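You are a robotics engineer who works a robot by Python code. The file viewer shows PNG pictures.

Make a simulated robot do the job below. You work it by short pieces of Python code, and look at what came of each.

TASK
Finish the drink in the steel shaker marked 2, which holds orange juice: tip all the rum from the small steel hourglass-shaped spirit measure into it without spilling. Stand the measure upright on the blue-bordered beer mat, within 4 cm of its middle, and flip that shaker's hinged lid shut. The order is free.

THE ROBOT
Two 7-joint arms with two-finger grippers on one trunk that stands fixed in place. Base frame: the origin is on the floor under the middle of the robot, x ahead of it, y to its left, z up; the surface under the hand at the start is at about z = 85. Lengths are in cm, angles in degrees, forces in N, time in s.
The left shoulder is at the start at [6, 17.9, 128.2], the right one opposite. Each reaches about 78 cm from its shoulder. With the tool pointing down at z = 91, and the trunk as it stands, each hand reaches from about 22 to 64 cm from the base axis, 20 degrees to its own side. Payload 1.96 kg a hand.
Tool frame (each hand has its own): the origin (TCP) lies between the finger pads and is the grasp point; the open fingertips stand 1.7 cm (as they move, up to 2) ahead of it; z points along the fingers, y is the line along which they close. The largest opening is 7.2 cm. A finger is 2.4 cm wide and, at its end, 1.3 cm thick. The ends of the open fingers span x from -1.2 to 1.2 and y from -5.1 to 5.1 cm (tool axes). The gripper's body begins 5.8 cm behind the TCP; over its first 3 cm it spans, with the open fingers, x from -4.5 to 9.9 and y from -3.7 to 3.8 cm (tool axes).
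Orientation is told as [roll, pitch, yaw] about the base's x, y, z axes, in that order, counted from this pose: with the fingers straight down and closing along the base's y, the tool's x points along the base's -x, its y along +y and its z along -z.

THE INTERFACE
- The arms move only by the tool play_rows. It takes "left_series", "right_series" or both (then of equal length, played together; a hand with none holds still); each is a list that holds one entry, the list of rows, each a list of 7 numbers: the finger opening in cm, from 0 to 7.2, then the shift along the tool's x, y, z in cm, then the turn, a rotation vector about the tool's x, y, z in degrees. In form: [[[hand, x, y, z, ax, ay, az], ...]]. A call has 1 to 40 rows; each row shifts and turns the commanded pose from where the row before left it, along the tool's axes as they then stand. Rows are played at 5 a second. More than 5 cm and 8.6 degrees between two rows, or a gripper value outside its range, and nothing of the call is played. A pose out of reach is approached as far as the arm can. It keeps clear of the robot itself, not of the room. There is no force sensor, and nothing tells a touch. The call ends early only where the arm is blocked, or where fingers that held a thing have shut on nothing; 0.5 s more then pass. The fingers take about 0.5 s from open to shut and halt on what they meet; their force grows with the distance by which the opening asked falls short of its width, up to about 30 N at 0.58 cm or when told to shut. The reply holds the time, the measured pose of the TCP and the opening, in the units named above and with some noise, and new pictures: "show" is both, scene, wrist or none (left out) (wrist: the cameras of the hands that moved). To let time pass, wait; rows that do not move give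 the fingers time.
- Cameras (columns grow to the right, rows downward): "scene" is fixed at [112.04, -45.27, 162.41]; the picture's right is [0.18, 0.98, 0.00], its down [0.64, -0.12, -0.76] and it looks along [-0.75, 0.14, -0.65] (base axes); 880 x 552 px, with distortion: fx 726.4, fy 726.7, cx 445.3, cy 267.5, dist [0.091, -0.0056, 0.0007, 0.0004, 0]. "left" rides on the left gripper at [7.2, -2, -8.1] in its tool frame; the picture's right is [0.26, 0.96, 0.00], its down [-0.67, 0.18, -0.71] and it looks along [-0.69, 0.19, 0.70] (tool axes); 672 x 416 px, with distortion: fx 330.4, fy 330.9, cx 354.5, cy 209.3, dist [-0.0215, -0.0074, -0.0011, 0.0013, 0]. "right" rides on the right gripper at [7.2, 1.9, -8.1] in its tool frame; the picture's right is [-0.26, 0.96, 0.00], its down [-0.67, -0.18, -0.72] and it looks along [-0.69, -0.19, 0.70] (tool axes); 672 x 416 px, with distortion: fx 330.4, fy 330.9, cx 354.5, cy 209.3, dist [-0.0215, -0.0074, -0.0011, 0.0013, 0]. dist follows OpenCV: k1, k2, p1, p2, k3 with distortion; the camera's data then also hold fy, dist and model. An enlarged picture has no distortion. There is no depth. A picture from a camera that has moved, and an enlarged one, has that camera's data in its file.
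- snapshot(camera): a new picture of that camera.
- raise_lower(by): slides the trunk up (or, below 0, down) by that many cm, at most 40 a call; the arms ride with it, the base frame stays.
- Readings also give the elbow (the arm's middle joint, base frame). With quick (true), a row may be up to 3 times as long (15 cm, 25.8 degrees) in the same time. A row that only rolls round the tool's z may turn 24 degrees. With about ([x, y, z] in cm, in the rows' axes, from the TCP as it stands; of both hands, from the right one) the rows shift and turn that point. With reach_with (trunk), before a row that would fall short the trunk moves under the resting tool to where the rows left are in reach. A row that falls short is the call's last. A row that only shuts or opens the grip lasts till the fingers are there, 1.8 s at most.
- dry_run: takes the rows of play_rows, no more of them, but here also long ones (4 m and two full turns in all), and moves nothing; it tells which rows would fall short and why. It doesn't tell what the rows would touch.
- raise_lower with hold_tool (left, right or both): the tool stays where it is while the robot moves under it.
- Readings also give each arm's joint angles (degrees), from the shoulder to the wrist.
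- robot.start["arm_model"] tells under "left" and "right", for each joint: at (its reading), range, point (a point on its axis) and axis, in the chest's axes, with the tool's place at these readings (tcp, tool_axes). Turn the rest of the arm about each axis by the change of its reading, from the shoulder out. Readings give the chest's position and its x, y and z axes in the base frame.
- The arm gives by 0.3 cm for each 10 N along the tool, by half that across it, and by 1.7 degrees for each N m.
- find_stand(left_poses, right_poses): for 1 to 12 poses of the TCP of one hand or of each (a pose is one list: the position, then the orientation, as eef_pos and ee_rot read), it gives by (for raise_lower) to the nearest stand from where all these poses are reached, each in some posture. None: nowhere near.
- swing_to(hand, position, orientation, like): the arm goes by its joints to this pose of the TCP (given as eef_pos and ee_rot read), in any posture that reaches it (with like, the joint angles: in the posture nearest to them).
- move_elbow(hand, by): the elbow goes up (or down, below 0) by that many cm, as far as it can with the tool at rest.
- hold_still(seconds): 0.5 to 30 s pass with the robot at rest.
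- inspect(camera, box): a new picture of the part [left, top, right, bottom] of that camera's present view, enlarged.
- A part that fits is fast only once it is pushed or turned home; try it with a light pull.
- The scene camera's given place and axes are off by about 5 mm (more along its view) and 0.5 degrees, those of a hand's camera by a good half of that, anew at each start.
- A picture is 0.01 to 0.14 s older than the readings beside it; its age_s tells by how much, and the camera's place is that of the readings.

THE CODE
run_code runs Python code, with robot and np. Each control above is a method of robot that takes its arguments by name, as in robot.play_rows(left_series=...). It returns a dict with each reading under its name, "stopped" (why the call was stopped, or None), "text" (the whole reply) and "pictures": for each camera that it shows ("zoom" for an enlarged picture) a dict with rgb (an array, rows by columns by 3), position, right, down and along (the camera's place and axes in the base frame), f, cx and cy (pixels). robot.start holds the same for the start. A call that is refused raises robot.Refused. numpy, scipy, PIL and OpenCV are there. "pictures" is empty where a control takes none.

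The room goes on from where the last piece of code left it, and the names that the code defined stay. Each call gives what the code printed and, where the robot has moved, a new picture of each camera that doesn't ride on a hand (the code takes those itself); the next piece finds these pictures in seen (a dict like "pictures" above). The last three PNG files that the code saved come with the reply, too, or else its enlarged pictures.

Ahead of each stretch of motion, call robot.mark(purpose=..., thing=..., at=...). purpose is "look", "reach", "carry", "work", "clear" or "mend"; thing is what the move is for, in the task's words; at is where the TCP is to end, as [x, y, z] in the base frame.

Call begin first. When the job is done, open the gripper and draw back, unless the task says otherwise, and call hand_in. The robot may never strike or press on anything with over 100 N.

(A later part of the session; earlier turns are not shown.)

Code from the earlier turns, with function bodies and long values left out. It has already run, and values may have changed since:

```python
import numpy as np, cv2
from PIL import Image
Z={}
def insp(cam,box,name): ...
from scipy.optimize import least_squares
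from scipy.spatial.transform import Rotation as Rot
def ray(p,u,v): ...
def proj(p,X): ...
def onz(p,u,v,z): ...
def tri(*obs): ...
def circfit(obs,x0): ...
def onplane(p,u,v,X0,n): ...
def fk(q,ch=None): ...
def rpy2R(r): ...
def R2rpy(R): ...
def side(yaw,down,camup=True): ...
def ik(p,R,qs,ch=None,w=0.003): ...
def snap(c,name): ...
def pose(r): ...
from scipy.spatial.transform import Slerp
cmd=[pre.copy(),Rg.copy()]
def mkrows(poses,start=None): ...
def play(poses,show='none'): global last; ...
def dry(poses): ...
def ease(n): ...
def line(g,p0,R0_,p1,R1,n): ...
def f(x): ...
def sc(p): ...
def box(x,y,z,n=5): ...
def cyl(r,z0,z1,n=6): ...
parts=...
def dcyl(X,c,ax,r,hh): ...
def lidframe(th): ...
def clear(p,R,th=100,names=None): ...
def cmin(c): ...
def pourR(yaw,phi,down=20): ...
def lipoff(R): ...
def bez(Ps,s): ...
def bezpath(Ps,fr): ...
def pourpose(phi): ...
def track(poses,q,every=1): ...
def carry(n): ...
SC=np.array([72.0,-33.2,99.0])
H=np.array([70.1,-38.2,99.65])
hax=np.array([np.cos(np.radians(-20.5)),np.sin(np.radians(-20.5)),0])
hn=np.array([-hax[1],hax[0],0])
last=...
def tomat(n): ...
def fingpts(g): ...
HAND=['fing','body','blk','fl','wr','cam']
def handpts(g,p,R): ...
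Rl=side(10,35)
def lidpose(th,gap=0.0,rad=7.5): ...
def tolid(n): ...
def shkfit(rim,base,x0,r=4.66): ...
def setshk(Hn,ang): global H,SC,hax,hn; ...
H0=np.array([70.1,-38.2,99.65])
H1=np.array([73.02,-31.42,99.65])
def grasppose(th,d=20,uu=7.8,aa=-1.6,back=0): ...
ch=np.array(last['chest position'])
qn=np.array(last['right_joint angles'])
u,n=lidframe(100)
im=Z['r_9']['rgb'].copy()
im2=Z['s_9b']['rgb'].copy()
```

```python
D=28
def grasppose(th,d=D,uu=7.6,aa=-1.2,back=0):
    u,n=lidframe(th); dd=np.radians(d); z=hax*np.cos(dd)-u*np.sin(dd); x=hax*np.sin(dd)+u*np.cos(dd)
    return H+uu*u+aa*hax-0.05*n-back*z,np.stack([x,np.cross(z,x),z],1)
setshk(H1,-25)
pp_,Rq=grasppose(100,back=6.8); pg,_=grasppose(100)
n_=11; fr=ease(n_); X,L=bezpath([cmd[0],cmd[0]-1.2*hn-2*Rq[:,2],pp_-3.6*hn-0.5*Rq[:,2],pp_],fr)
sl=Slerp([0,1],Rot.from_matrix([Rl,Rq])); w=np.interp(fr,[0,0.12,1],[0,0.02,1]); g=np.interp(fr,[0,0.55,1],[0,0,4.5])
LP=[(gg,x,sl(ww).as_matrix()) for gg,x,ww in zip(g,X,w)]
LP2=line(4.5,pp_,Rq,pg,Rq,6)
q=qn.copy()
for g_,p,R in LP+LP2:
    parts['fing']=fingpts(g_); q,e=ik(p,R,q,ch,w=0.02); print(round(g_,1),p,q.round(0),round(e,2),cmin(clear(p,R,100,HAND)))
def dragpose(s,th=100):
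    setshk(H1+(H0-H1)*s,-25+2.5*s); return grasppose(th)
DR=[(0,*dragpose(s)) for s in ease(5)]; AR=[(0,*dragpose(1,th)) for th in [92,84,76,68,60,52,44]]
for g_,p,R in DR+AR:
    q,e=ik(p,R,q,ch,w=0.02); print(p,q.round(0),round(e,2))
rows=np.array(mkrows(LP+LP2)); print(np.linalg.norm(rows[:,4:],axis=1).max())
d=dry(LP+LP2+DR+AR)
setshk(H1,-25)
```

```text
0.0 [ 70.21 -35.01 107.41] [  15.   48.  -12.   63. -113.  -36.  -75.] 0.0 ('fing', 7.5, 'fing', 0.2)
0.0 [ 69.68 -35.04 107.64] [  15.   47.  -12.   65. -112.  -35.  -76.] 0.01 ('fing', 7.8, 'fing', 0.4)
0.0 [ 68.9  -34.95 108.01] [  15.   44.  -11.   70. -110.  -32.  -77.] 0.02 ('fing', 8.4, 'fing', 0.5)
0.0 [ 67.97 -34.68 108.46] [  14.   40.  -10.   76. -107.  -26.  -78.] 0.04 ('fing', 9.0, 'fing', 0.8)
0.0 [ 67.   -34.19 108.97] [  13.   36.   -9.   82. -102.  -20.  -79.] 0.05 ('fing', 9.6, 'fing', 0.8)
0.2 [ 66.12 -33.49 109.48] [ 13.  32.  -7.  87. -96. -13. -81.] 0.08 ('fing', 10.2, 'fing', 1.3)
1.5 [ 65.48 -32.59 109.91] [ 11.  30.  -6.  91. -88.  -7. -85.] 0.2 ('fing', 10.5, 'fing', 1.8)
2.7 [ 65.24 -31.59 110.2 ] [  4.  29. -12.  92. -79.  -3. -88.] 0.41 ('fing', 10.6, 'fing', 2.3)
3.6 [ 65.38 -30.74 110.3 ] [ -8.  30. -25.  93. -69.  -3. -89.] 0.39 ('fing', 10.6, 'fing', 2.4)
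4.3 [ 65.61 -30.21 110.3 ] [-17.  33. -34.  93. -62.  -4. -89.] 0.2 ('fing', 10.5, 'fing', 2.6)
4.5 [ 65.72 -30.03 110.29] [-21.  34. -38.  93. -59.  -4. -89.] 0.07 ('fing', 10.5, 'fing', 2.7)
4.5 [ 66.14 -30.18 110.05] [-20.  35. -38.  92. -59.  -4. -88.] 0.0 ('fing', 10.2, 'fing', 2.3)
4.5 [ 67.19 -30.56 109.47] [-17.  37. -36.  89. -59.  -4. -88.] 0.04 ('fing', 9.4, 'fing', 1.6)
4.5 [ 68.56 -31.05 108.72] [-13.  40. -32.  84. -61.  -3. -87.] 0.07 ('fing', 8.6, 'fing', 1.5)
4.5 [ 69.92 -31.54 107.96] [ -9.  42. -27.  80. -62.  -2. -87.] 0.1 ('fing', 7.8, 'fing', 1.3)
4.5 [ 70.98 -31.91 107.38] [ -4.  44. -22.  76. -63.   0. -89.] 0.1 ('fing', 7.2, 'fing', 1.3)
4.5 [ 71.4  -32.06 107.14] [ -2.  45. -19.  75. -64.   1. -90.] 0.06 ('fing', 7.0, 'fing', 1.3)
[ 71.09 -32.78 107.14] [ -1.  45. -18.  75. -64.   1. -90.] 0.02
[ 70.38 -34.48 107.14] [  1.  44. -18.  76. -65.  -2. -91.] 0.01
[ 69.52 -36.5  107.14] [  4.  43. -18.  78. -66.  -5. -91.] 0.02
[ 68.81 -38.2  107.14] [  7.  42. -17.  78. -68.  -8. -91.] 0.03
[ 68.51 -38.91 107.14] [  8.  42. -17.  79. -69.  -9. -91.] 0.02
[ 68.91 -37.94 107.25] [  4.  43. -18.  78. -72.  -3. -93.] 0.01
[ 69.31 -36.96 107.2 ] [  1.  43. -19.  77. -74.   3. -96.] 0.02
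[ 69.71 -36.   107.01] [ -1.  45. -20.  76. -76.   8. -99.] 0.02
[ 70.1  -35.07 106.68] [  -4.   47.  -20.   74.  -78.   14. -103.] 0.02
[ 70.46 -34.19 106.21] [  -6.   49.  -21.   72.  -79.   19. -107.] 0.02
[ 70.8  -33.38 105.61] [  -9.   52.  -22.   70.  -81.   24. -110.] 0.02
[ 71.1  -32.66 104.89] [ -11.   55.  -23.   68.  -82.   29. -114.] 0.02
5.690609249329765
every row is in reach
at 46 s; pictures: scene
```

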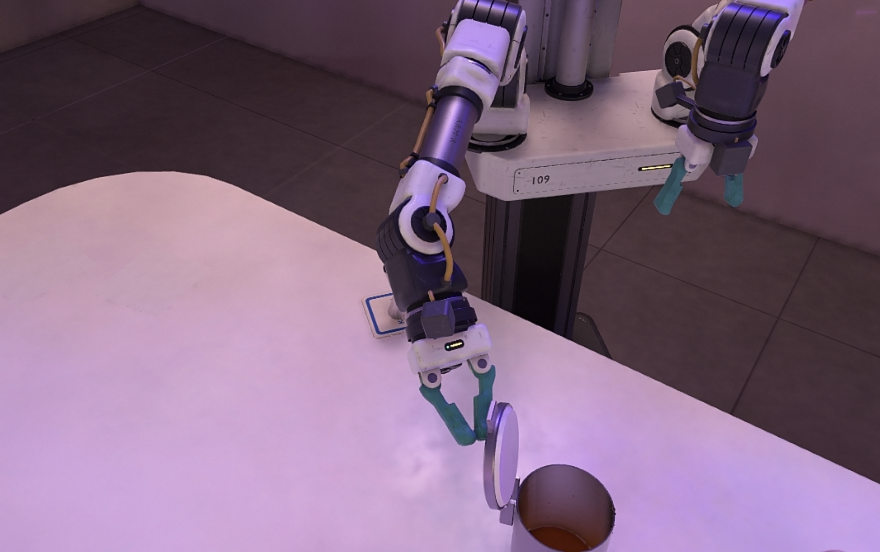

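```python
D=31
def grasppose(th,d=D,uu=7.6,aa=-1.2,back=0):
    u,n=lidframe(th); dd=np.radians(d); z=hax*np.cos(dd)-u*np.sin(dd); x=hax*np.sin(dd)+u*np.cos(dd)
    return H+uu*u+aa*hax-0.05*n-back*z,np.stack([x,np.cross(z,x),z],1)
setshk(H1,-25)
pp_,Rq=grasppose(100,back=6.6); pg,_=grasppose(100)
fr=ease(11); X,L=bezpath([cmd[0],cmd[0]-1.6*hn-2*Rq[:,2],pp_-3.8*hn-0.7*Rq[:,2],pp_],fr)
sl=Slerp([0,1],Rot.from_matrix([Rl,Rq])); w=np.interp(fr,[0,0.12,1],[0,0.02,1]); g=np.interp(fr,[0,0.58,1],[0,0,4.5])
LP=[(gg,x,sl(ww).as_matrix()) for gg,x,ww in zip(g,X,w)]
LP2=line(4.5,pp_,Rq,pg,Rq,7)
DR=[(0,*dragpose(s)) for s in ease(5)]; AR=[(0,*dragpose(1,th)) for th in [92,84,76,68,60,52,44]]
d=dry(LP+LP2+DR+AR); setshk(H1,-25)
if 'every row is in reach' in d['text']:
    robot.mark(purpose='mend',thing="shaker 2's hinged lid: pinch it, as the push slid the shaker",at=[float(v) for v in pg])
    r=play(LP+LP2)
    p=snap('right','r10')
    insp('scene',[430,360,640,552],'s_10')
```

```text
every row is in reach
t 49.8 stopped None pos [ 71.4  -32.02 107.19] err [0.   0.04 0.05] rot err [-0.14 -0.17 -0.28] open 4.51 q [-14.5, 49.8, -40.5, 72.9, -110.0, -11.3, -29.7] chest [0.26, -0.13, 110.16]
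s_10 (548, 880, 3) {'position': array([112.04, -45.27, 162.41]), 'right': array([0.18, 0.98, 0.  ]), 'down': array([ 0.64, -0.12, -0.76]), 'along': array([-0.75,  0.14, -0.65]), 'f': 2111.3, 'cx': 181.5, 'cy': -266.7, 'age_s': 0.059}
at 50 s; pictures: scene, r10.png, s_10.png
```

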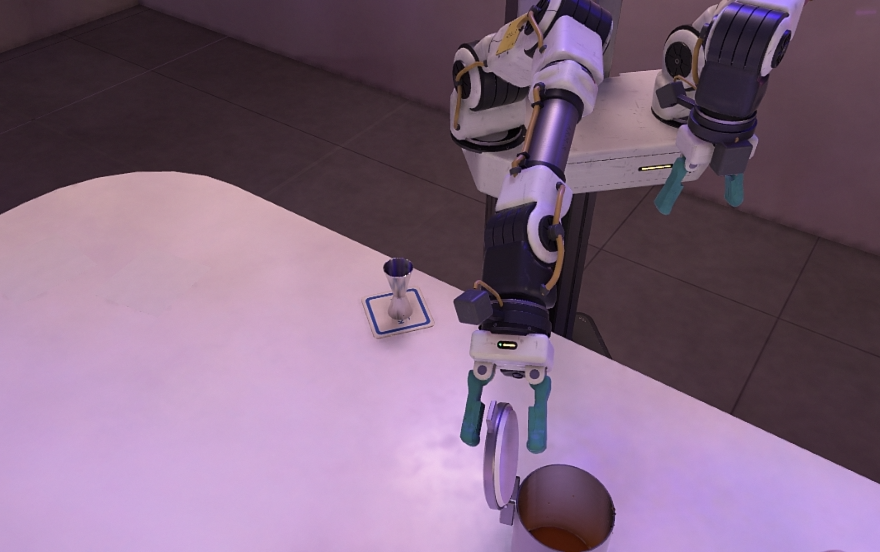

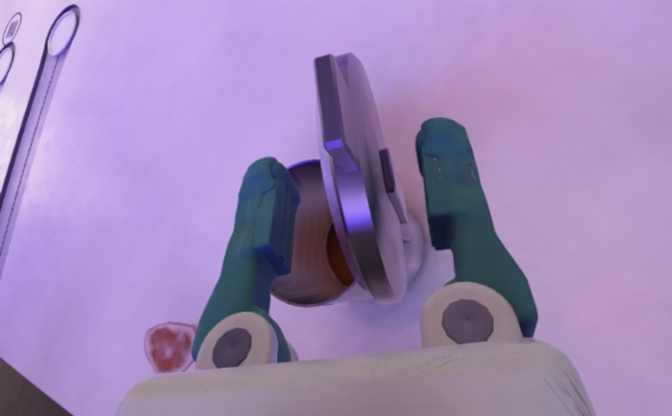

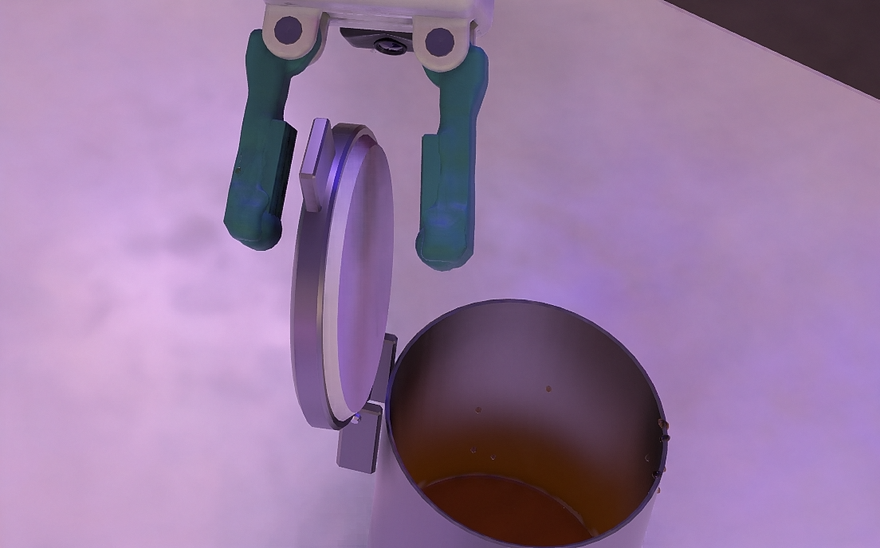

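```python
H1=H1-0.15*hn; setshk(H1,-25); pg,Rq=grasppose(100)
robot.mark(purpose='mend',thing="shaker 2's hinged lid: pinch it",at=[float(v) for v in pg])
r=play([(3.2,pg,Rq),(2.3,pg,Rq),(1.7,pg,Rq),(0,pg,Rq)])
DR=[(0,*dragpose(s)) for s in ease(12)]; AR=[(0,*dragpose(1,100-56*s)) for s in ease(14)]
d=dry(DR+AR); setshk(H1,-25)
q=np.array(last['right_joint angles'])
for g_,p,R in DR+AR:
    q,e=ik(p,R,q,ch,w=0.005); print(p,q.round(0),round(e,2))
p=snap('right','r11')
insp('scene',[430,360,640,552],'s_11')
```

```text
t 51.1 stopped None pos [ 71.42 -32.18 107.41] err [0.09 0.02 0.27] rot err [-0.45 -0.03 -0.29] open 1.05 q [-14.8, 49.9, -41.2, 72.8, -110.3, -11.7, -29.3] chest [0.21, -0.11, 110.17]
every row is in reach
[ 71.28 -32.33 107.14] [ -13.   50.  -39.   73. -109.  -11.  -31.] 0.0
[ 71.12 -32.7  107.14] [ -12.   49.  -38.   73. -109.  -11.  -33.] 0.0
[ 70.89 -33.25 107.14] [ -10.   48.  -36.   73. -108.  -11.  -36.] 0.0
[ 70.6  -33.94 107.14] [  -8.   47.  -34.   74. -107.  -10.  -39.] 0.0
[ 70.27 -34.73 107.14] [  -6.   46.  -31.   75. -105.  -10.  -43.] 0.0
[ 69.92 -35.56 107.14] [  -3.   45.  -28.   75. -103.  -10.  -47.] 0.0
[ 69.57 -36.39 107.14] [  -1.   45.  -26.   76. -102.  -10.  -51.] 0.0
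[ 69.24 -37.17 107.14] [   1.   44.  -24.   76. -100.  -10.  -55.] 0.0
[ 68.95 -37.87 107.14] [  3.  44. -23.  76. -98. -11. -58.] 0.0
[ 68.71 -38.42 107.14] [  4.  43. -22.  76. -97. -11. -60.] 0.0
[ 68.56 -38.78 107.14] [  5.  43. -22.  76. -97. -11. -61.] 0.0
[ 68.51 -38.91 107.14] [  5.  43. -21.  76. -96. -11. -62.] 0.0
[ 68.55 -38.82 107.16] [  5.  43. -22.  76. -97. -11. -61.] 0.0
[ 68.66 -38.54 107.2 ] [   2.   44.  -25.   76. -100.  -11.  -58.] 0.0
[ 68.84 -38.11 107.24] [  -2.   45.  -30.   76. -104.  -10.  -53.] 0.01
[ 69.07 -37.56 107.25] [  -8.   47.  -37.   75. -109.  -11.  -48.] 0.01
[ 69.33 -36.92 107.2 ] [ -13.   51.  -45.   74. -113.  -12.  -42.] 0.01
[ 69.62 -36.23 107.07] [ -19.   55.  -53.   74. -117.  -13.  -36.] 0.01
[ 69.91 -35.53 106.86] [ -23.   60.  -60.   72. -120.  -14.  -30.] 0.0
[ 70.19 -34.85 106.57] [ -27.   66.  -66.   71. -123.  -16.  -26.] 0.0
[ 70.45 -34.22 106.23] [ -29.   71.  -72.   70. -125.  -18.  -22.] 0.0
[ 70.67 -33.69 105.85] [ -31.   75.  -76.   68. -128.  -19.  -19.] 0.0
[ 70.85 -33.25 105.49] [ -32.   79.  -80.   67. -130.  -21.  -16.] 0.0
[ 70.99 -32.93 105.18] [ -32.   82.  -82.   66. -131.  -22.  -14.] 0.0
[ 71.07 -32.73 104.97] [ -32.   84.  -84.   66. -132.  -22.  -13.] 0.0
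[ 71.1  -32.66 104.89] [ -33.   84.  -84.   65. -132.  -23.  -13.] 0.0
s_11 (548, 880, 3) {'position': array([112.04, -45.27, 162.41]), 'right': array([0.18, 0.98, 0.  ]), 'down': array([ 0.64, -0.12, -0.76]), 'along': array([-0.75,  0.14, -0.65]), 'f': 2111.3, 'cx': 181.5, 'cy': -266.7, 'age_s': 0.089}
at 51 s; pictures: scene, r11.png, s_11.png
```

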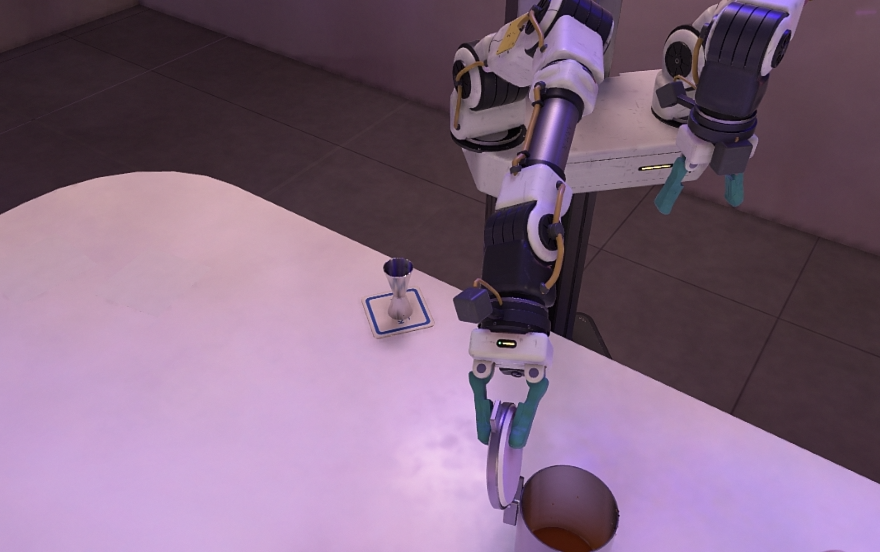

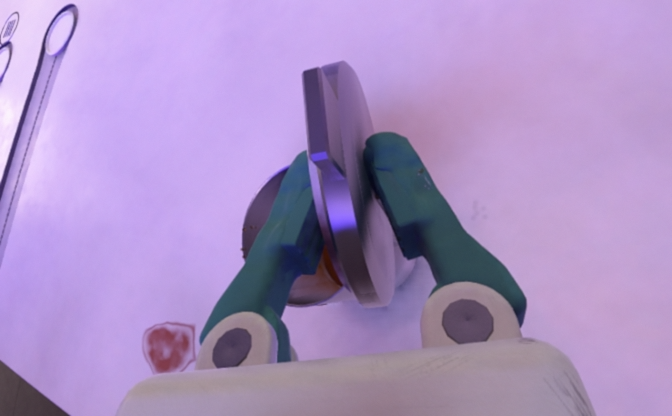

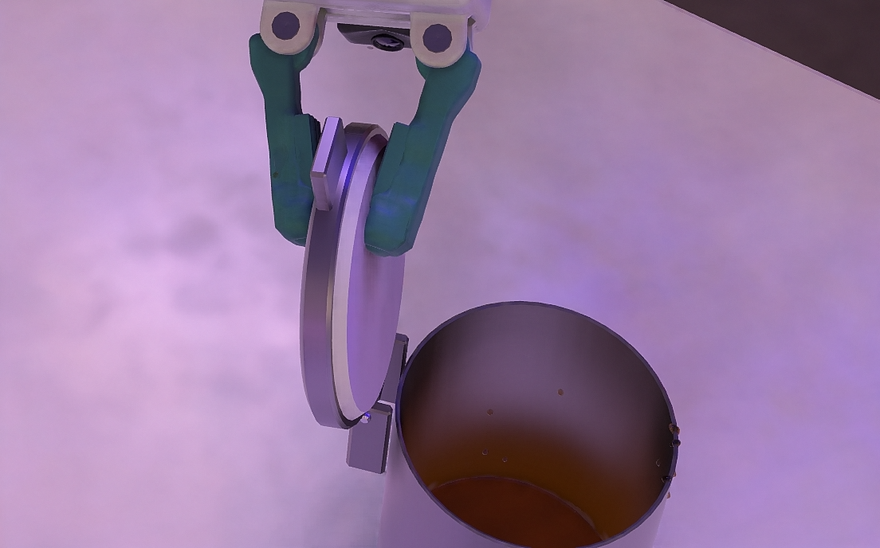

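```python
UP=np.array([0,0,0.3])
def dp(s,th=100):
    p,R=dragpose(s,th); return (0,p+UP,R)
PD=[dp(0)]+[dp(0.35*s) for s in ease(6)]
robot.mark(purpose='mend',thing='shaker 2: draw it back to where it stood',at=[float(v) for v in dp(1)[1]])
r=play(PD)
insp('left',[0,90,220,320],'l_12')
insp('scene',[410,360,620,552],'s_12')
```

```text
t 52.8 stopped None pos [ 70.4  -34.53 107.44] err [ 0.06  0.02 -0.  ] rot err [-0.28  0.08  0.12] open 1.05 q [-7.5, 45.9, -32.7, 75.0, -106.0, -10.3, -41.7] chest [0.3, -0.16, 110.16]
l_12 (416, 672, 3) {'position': array([ 39.04,  -4.01, 120.04]), 'right': array([-0.26,  0.96,  0.  ]), 'down': array([0.68, 0.18, 0.71]), 'along': array([ 0.69,  0.19, -0.7 ]), 'f': 570.1, 'cx': 660.7, 'cy': 214.7, 'age_s': 0.019}
s_12 (548, 880, 3) {'position': array([112.04, -45.27, 162.41]), 'right': array([0.18, 0.98, 0.  ]), 'down': array([ 0.64, -0.12, -0.76]), 'along': array([-0.75,  0.14, -0.65]), 'f': 2112.2, 'cx': 238.9, 'cy': -267.0, 'age_s': 0.072}
at 53 s; pictures: scene, l_12.png, s_12.png
```

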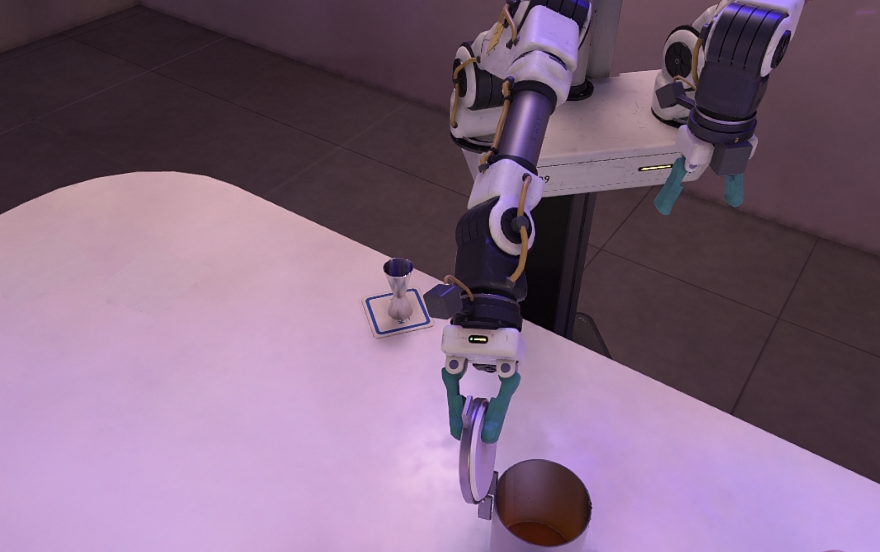

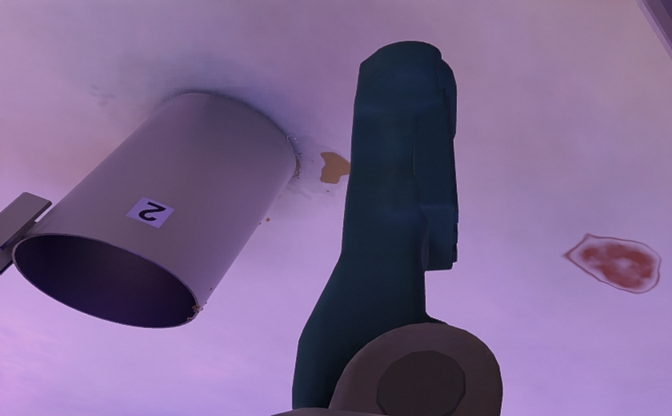

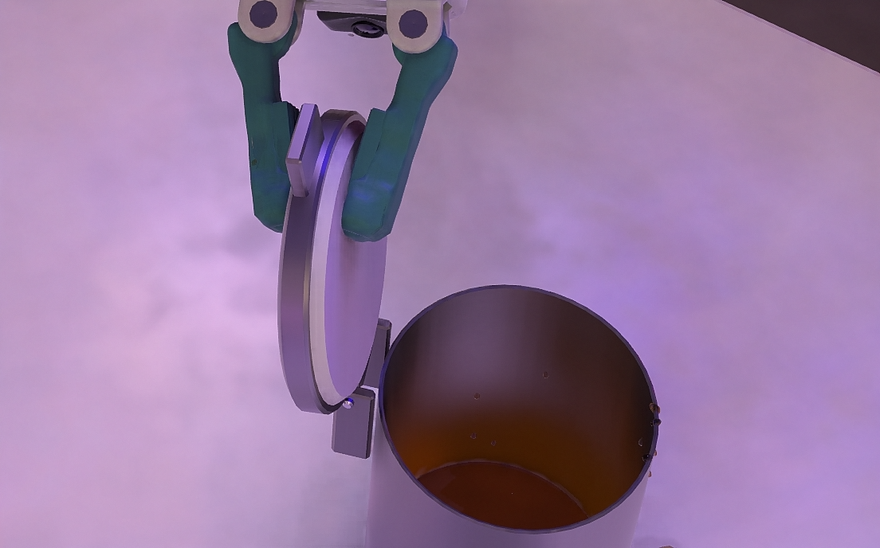

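```python
shkfit([(sc(Z['s_12']),[(380,392),(395,340),(445,296),(503,285),(580,306),(635,355),(659,425),(640,482),(590,522),(535,531),(460,508),(405,458)]),(Z['l_12'],[(12,255),(24,238),(62,234),(125,248),(175,276),(198,305),(185,324),(150,328),(85,313),(33,283)])],
       [(Z['l_12'],[(168,98),(190,91),(230,97),(265,115),(288,137),(298,165)])],[74,-27,99,0,0])
pin=onz(sc(Z['s_12']),348,403,99.5)+[-0.08,-0.1,0]; Hm=pin-1.7*hax; Hm[2]=99.65; print('hinge now',Hm,'model',H,(Hm-H)@hn,(Hm-H)@hax)
Ht=cmd[1].T@(Hm-cmd[0]); axt=cmd[1].T@hax   # hinge in the tool frame
ang0=np.degrees(np.arctan2(hax[1],hax[0])); angF=-18.0
setshk(H0,angF); HF=np.array([72.0,-33.2,99.65])-5.33*hn; setshk(HF,angF)
Rs=cmd[1].copy(); PD=[]
for s in ease(9):
    R=Rot.from_euler('z',(angF-ang0)*s,degrees=True).as_matrix()@Rs; PD.append((0,Hm+(HF-Hm)*s-R@Ht,R))
robot.mark(purpose='mend',thing='shaker 2: draw it back to where it stood',at=[float(v) for v in PD[-1][1]])
r=play(PD)
insp('left',[0,90,220,320],'l_13')
insp('scene',[370,360,580,552],'s_13')
RF=cmd[1].copy()
def arcpose(th):
    R=Rot.from_rotvec(hax*np.radians(th-100)).as_matrix()@RF; return (0,HF-R@Ht,R)
q=np.array(last['right_joint angles'])
for th in range(96,39,-4):
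    g_,p,R=arcpose(th); q,e=ik(p,R,q,ch,w=0.005); print(th,p,q.round(0),round(e,2),fk(q,ch)[2][[3,5]].ravel())
```

```text
rim [ 74.34 -28.47  99.06] tilt [0.02 0.94] base [ 74.33 -28.7   85.06] 0.168
hinge now [ 72.02 -33.48  99.65] model [ 70.1  -38.2   99.65] 5.089949123990463 -0.033140372516168394
t 55.4 stopped None pos [ 68.72 -39.41 107.45] err [-0.05  0.05  0.01] rot err [-0.14  0.08 -0.21] open 1.05 q [9.1, 42.5, -17.6, 75.5, -98.8, -13.2, -63.3] chest [0.28, -0.18, 110.14]
l_13 (416, 672, 3) {'position': array([ 39.03,  -4.04, 120.05]), 'right': array([-0.26,  0.96,  0.  ]), 'down': array([0.68, 0.18, 0.71]), 'along': array([ 0.69,  0.19, -0.7 ]), 'f': 570.1, 'cx': 660.7, 'cy': 214.7, 'age_s': 0.045}
s_13 (548, 880, 3) {'position': array([112.04, -45.27, 162.41]), 'right': array([0.18, 0.98, 0.  ]), 'down': array([ 0.64, -0.12, -0.76]), 'along': array([-0.75,  0.14, -0.65]), 'f': 2114.1, 'cx': 354.1, 'cy': -267.7, 'age_s': 0.11}
96 [ 68.94 -38.94 107.54] [   6.   44.  -21.   75. -103.  -12.  -60.] 0.0 [ 26.81 -21.15 127.53  53.39 -34.47 117.13]
92 [ 69.11 -38.42 107.59] [   2.   44.  -25.   75. -106.  -11.  -57.] 0.0 [ 27.1  -19.96 127.36  53.77 -33.31 117.2 ]
88 [ 69.28 -37.89 107.61] [  -2.   46.  -30.   74. -109.  -10.  -54.] 0.0 [ 27.45 -18.62 127.04  54.15 -32.15 117.18]
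84 [ 69.45 -37.36 107.59] [  -7.   47.  -35.   74. -112.  -10.  -50.] 0.0 [ 27.84 -17.17 126.55  54.53 -30.98 117.08]
80 [ 69.62 -36.83 107.53] [ -11.   49.  -41.   74. -115.  -10.  -47.] 0.0 [ 28.23 -15.67 125.88  54.9  -29.83 116.9 ]
76 [ 69.79 -36.31 107.43] [ -15.   52.  -46.   74. -117.  -10.  -44.] 0.0 [ 28.61 -14.17 125.03  55.27 -28.7  116.63]
72 [ 69.96 -35.8  107.29] [ -19.   55.  -52.   74. -119.  -10.  -41.] 0.0 [ 28.96 -12.7  124.02  55.63 -27.58 116.28]
68 [ 70.12 -35.3  107.12] [ -22.   58.  -57.   73. -120.  -11.  -38.] 0.0 [ 29.28 -11.32 122.86  55.99 -26.49 115.85]
64 [ 70.28 -34.81 106.91] [ -25.   62.  -61.   73. -122.  -11.  -35.] 0.0 [ 29.55 -10.04 121.57  56.33 -25.43 115.34]
60 [ 70.43 -34.34 106.66] [ -28.   65.  -66.   72. -123.  -12.  -32.] 0.0 [ 29.78  -8.9  120.17  56.67 -24.41 114.75]
56 [ 70.58 -33.88 106.39] [ -30.   69.  -70.   72. -125.  -13.  -29.] 0.0 [ 29.96  -7.9  118.69  56.99 -23.43 114.09]
52 [ 70.72 -33.44 106.07] [ -31.   73.  -73.   71. -126.  -14.  -26.] 0.0 [ 30.09  -7.05 117.15  57.29 -22.49 113.36]
48 [ 70.86 -33.03 105.73] [ -33.   77.  -77.   70. -127.  -15.  -24.] 0.0 [ 30.17  -6.37 115.58  57.58 -21.61 112.56]
44 [ 70.98 -32.64 105.36] [ -34.   81.  -80.   70. -129.  -16.  -22.] 0.0 [ 30.21  -5.83 114.    57.85 -20.78 111.7 ]
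40 [ 71.1  -32.27 104.95] [ -34.   85.  -84.   69. -130.  -17.  -19.] 0.0 [ 30.2   -5.45 112.43  58.1  -20.01 110.77]
at 55 s; pictures: scene, l_13.png, s_13.png
```

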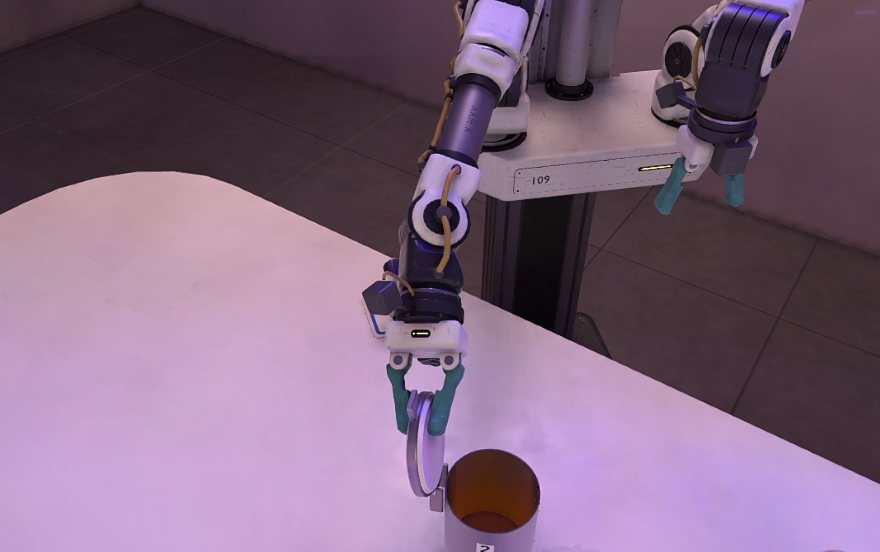

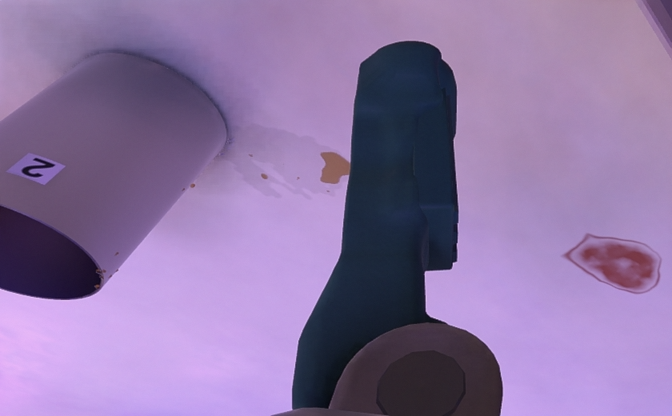

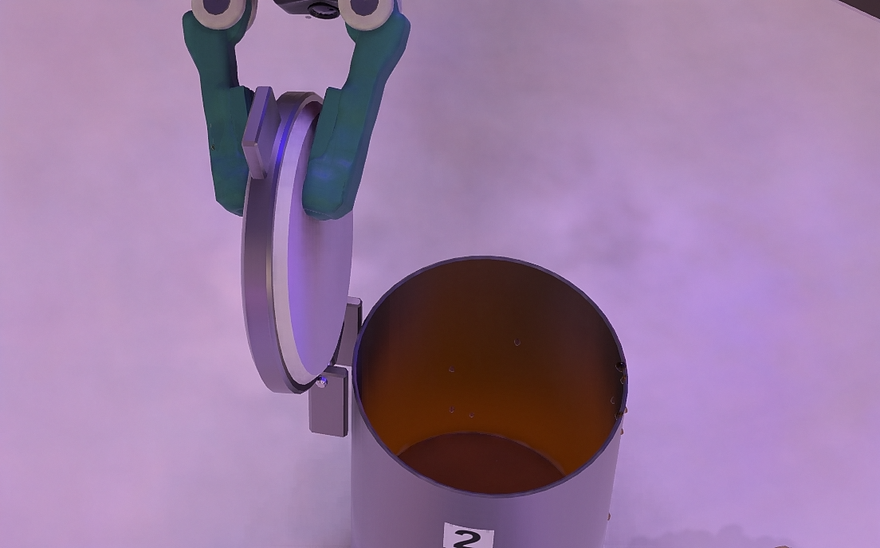

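```python
AR=[arcpose(100-20*s) for s in ease(7)]
robot.mark(purpose='work',thing="flip shaker 2's hinged lid shut",at=[float(v) for v in AR[-1][1]])
r=play(AR); print(r['right_elbow'])
insp('left',[0,90,220,320],'l_14')
insp('scene',[370,360,580,552],'s_14')
p=snap('right','r14')
```

```text
t 57.1 stopped None pos [ 69.69 -36.84 107.54] err [ 0.07 -0.01  0.01] rot err [ 0.09 -0.09 -0.18] open 1.05 q [-11.6, 48.5, -40.8, 74.8, -115.8, -9.4, -46.2] chest [0.29, -0.15, 110.14]
[27.95, -15.59, 126.02]
l_14 (416, 672, 3) {'position': array([ 39.02,  -4.01, 120.05]), 'right': array([-0.26,  0.96,  0.  ]), 'down': array([0.68, 0.18, 0.71]), 'along': array([ 0.69,  0.19, -0.7 ]), 'f': 570.1, 'cx': 660.7, 'cy': 214.7, 'age_s': 0.04}
s_14 (548, 880, 3) {'position': array([112.04, -45.27, 162.41]), 'right': array([0.18, 0.98, 0.  ]), 'down': array([ 0.64, -0.12, -0.76]), 'along': array([-0.75,  0.14, -0.65]), 'f': 2114.1, 'cx': 354.1, 'cy': -267.7, 'age_s': 0.072}
at 57 s; pictures: scene, l_14.png, s_14.png, r14.png
```

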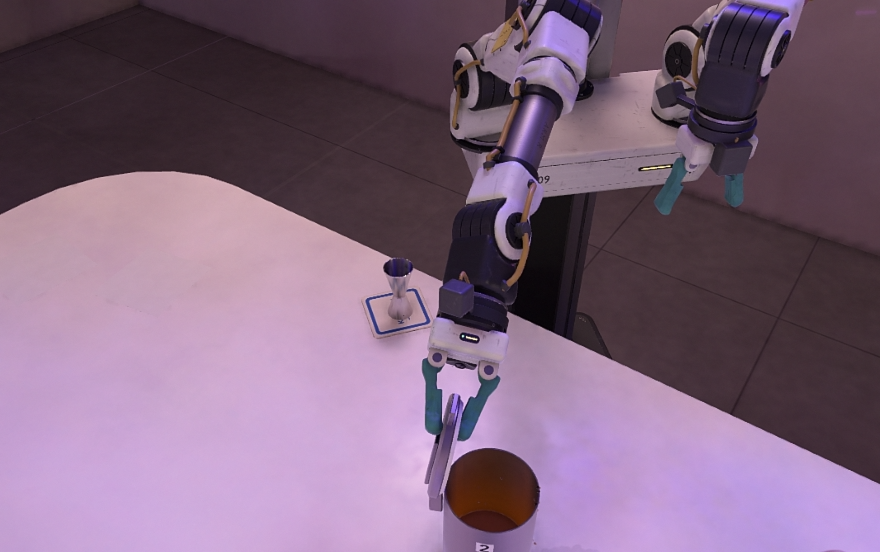

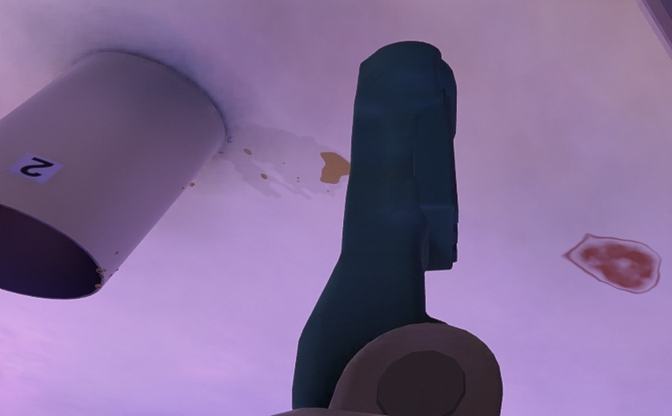

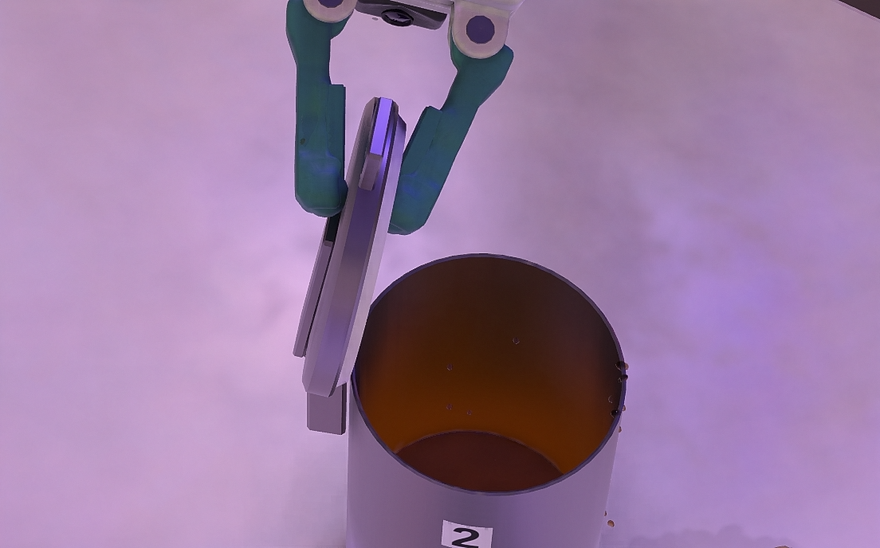

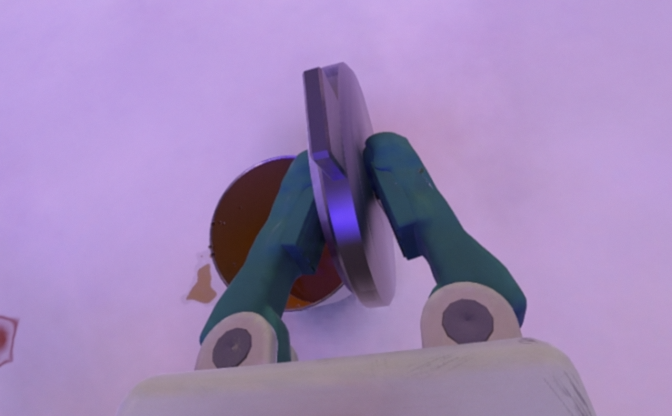

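```python
HF2=HF-0.12*hn-[0,0,0.25]; p80,R80=cmd[0].copy(),cmd[1].copy(); setshk(HF2,angF)
def arc2(th):
    Q=Rot.from_rotvec(hax*np.radians(th-80)).as_matrix(); return (0,HF2+Q@(p80-HF2),Q@R80)
n_=14; AR=[arc2(80-42*s) for s in ease(n_)]
dl=np.diff(np.r_[0,ease(7),np.ones(n_-7)])*11
Lrows=[[7.2,0,float(v),0,0,0,0] for v in dl]
parts['fing']=fingpts(1.05); print(cmin(clear(*AR[-1][1:],38,HAND))); parts['fing']=fingpts(3.0); print(cmin(clear(*AR[-1][1:],38,HAND)))
d=robot.dry_run(right_series=[mkrows(AR)],left_series=[Lrows]); print(d['text'])
if 'every row is in reach' in d['text']:
    robot.mark(purpose='work',thing="flip shaker 2's hinged lid shut",at=[float(v) for v in AR[-1][1]])
    r=robot.play_rows(right_series=[mkrows(AR)],left_series=[Lrows]); last=r; print(r['text'])
    cmd[0],cmd[1]=AR[-1][1].copy(),AR[-1][2].copy()
    insp('scene',[390,360,600,552],'s_15')
    p=snap('right','r15')
```

```text
('fing', 3.1, 'fing', -0.8)
('fing', 2.2, 'fing', 0.2)
every row is in reach
time_s: 61.1
left_eef_pos: [46.09, 9.13, 112.15]
left_ee_rot: [0.0, 0.1, 0.0]
left_opening: 7.21
left_joint angles: [45.6, 36.8, 82.4, 91.4, 143.3, -84.3, -140.8]
left_elbow: [19.87, 27.35, 131.45]
right_eef_pos: [71.27, -31.93, 104.68]
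right_ee_rot: [69.5, 32.9, -145.3]
right_opening: 1.01
right_joint angles: [-35.3, 86.0, -85.1, 69.1, -130.6, -17.1, -18.4]
right_elbow: [30.12, -5.14, 111.75]
left joints allow a turn about the tool's z of: [50.0, -320.0]
right joints allow a turn about the tool's z of: [200.0, -170.0]
trunk travel left (down, up): [-64.7, 34.3]
chest position: [0.22, 0.09, 110.12]
chest axes: [[1.0, 0.0, -0.0027], [0.0, 1.0, -0.0001], [0.0027, 0.0001, 1.0]]
s_15 (548, 880, 3) {'position': array([112.04, -45.27, 162.41]), 'right': array([0.18, 0.98, 0.  ]), 'down': array([ 0.64, -0.12, -0.76]), 'along': array([-0.75,  0.14, -0.65]), 'f': 2114.1, 'cx': 296.4, 'cy': -267.4, 'age_s': 0.077}
at 61 s; pictures: scene, s_15.png, r15.png
```

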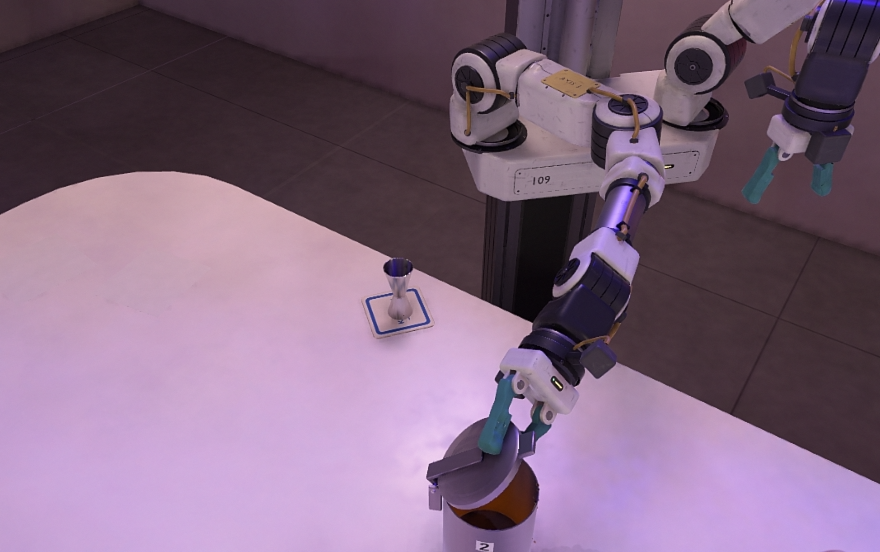

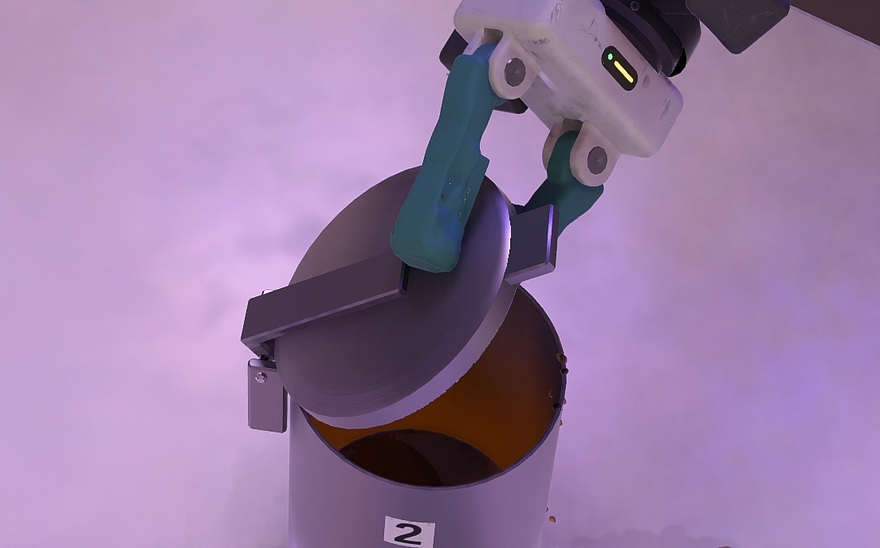

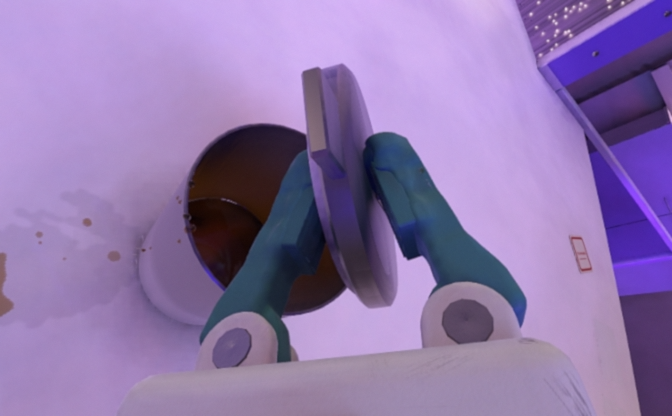

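```python
robot.mark(purpose='clear',thing="shaker 2's hinged lid",at=[float(v) for v in cmd[0]-6.5*cmd[1][:,2]])
r=play([(1.5,cmd[0],cmd[1]),(3.0,cmd[0],cmd[1])])
insp('scene',[390,360,600,552],'s_16')
p=snap('right','r16')
```

```text
t 62.4 stopped None pos [ 71.22 -31.91 104.65] err [0.02 0.06 0.05] rot err [ 0.12 -0.13  0.18] open 3.02 q [-35.3, 85.9, -85.1, 69.2, -130.6, -17.1, -18.5] chest [0.2, 0.1, 110.12]
s_16 (548, 880, 3) {'position': array([112.04, -45.27, 162.41]), 'right': array([0.18, 0.98, 0.  ]), 'down': array([ 0.64, -0.12, -0.76]), 'along': array([-0.75,  0.14, -0.65]), 'f': 2114.1, 'cx': 296.4, 'cy': -267.4, 'age_s': 0.09}
at 62 s; pictures: scene, s_16.png, r16.png
```

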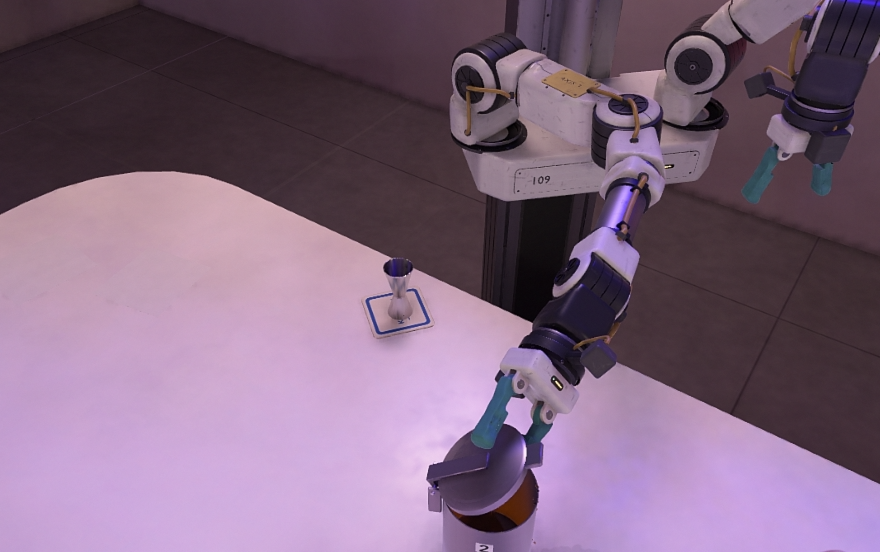

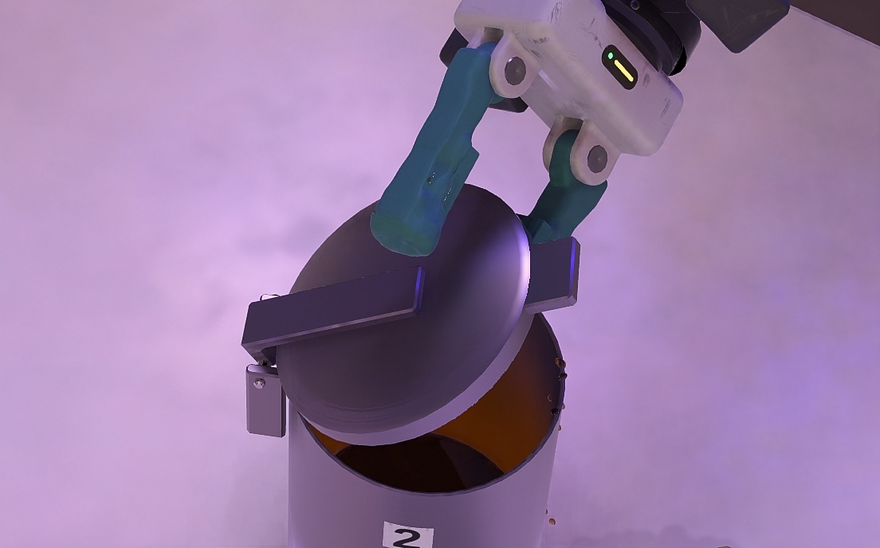

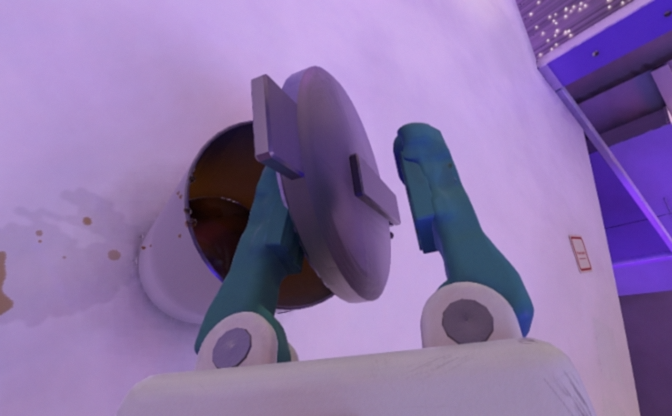

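```python
pw,Rw=cmd[0].copy(),cmd[1].copy()
u30,n30=lidframe(30); wd=-0.8*hax+0.6*u30
r=play(line(3.0,pw,Rw,pw+1.8*wd,Rw,4))
insp('scene',[390,360,600,552],'s_17')
p=snap('right','r17')
insp('left',[0,60,220,290],'l_17')
```

```text
t 63.6 stopped None pos [ 70.28 -30.62 105.19] err [0.16 0.01 0.05] rot err [ 0.12 -0.13  0.18] open 3.02 q [-39.0, 84.8, -85.0, 73.4, -130.5, -16.8, -19.5] chest [0.19, 0.11, 110.12]
s_17 (548, 880, 3) {'position': array([112.04, -45.27, 162.41]), 'right': array([0.18, 0.98, 0.  ]), 'down': array([ 0.64, -0.12, -0.76]), 'along': array([-0.75,  0.14, -0.65]), 'f': 2114.1, 'cx': 296.4, 'cy': -267.4, 'age_s': 0.104}
l_17 (416, 672, 3) {'position': array([ 38.78,   7.1 , 120.  ]), 'right': array([-0.26,  0.97, -0.  ]), 'down': array([0.68, 0.18, 0.71]), 'along': array([ 0.69,  0.19, -0.7 ]), 'f': 569.4, 'cx': 660.0, 'cy': 269.6, 'age_s': 0.039}
at 64 s; pictures: scene, s_17.png, r17.png, l_17.png
```

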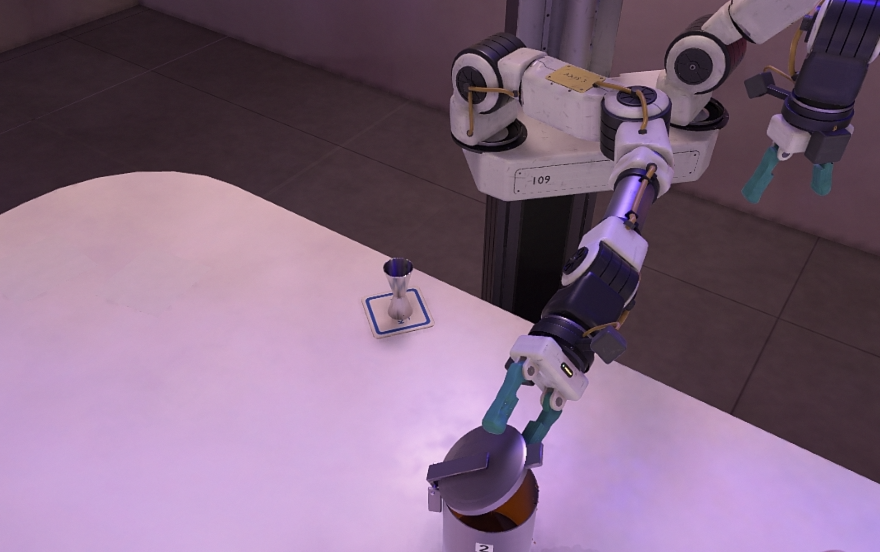

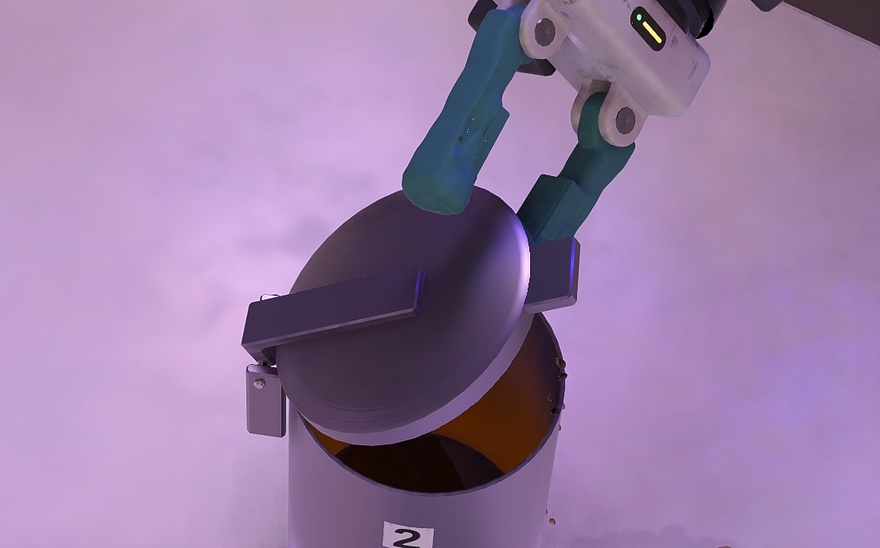

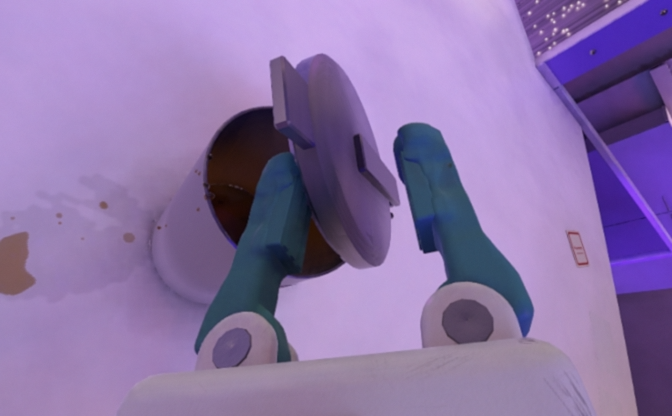

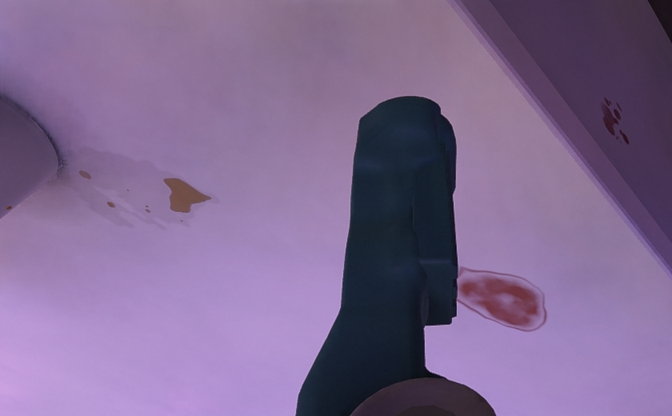

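```python
pe=cmd[0]+4.6*(-0.92*hax+0.39*u30)
robot.mark(purpose='clear',thing="shaker 2's hinged lid",at=[float(v) for v in pe])
r=play(line(3.0,cmd[0],Rw,pe,Rw,7))
insp('scene',[400,400,580,552],'s_18')
p=snap('right','r18')
```

```text
t 65.4 stopped None pos [ 66.52 -27.77 106.04] err [-0.06  0.08  0.  ] rot err [ 0.12 -0.13  0.18] open 3.02 q [-49.4, 81.3, -84.5, 86.2, -130.3, -14.4, -22.6] chest [0.18, 0.13, 110.12]
s_18 (548, 880, 3) {'position': array([112.04, -45.27, 162.41]), 'right': array([0.18, 0.98, 0.  ]), 'down': array([ 0.64, -0.12, -0.76]), 'along': array([-0.75,  0.14, -0.65]), 'f': 2678.8, 'cx': 276.4, 'cy': -485.4, 'age_s': 0.082}
at 65 s; pictures: scene, s_18.png, r18.png
```

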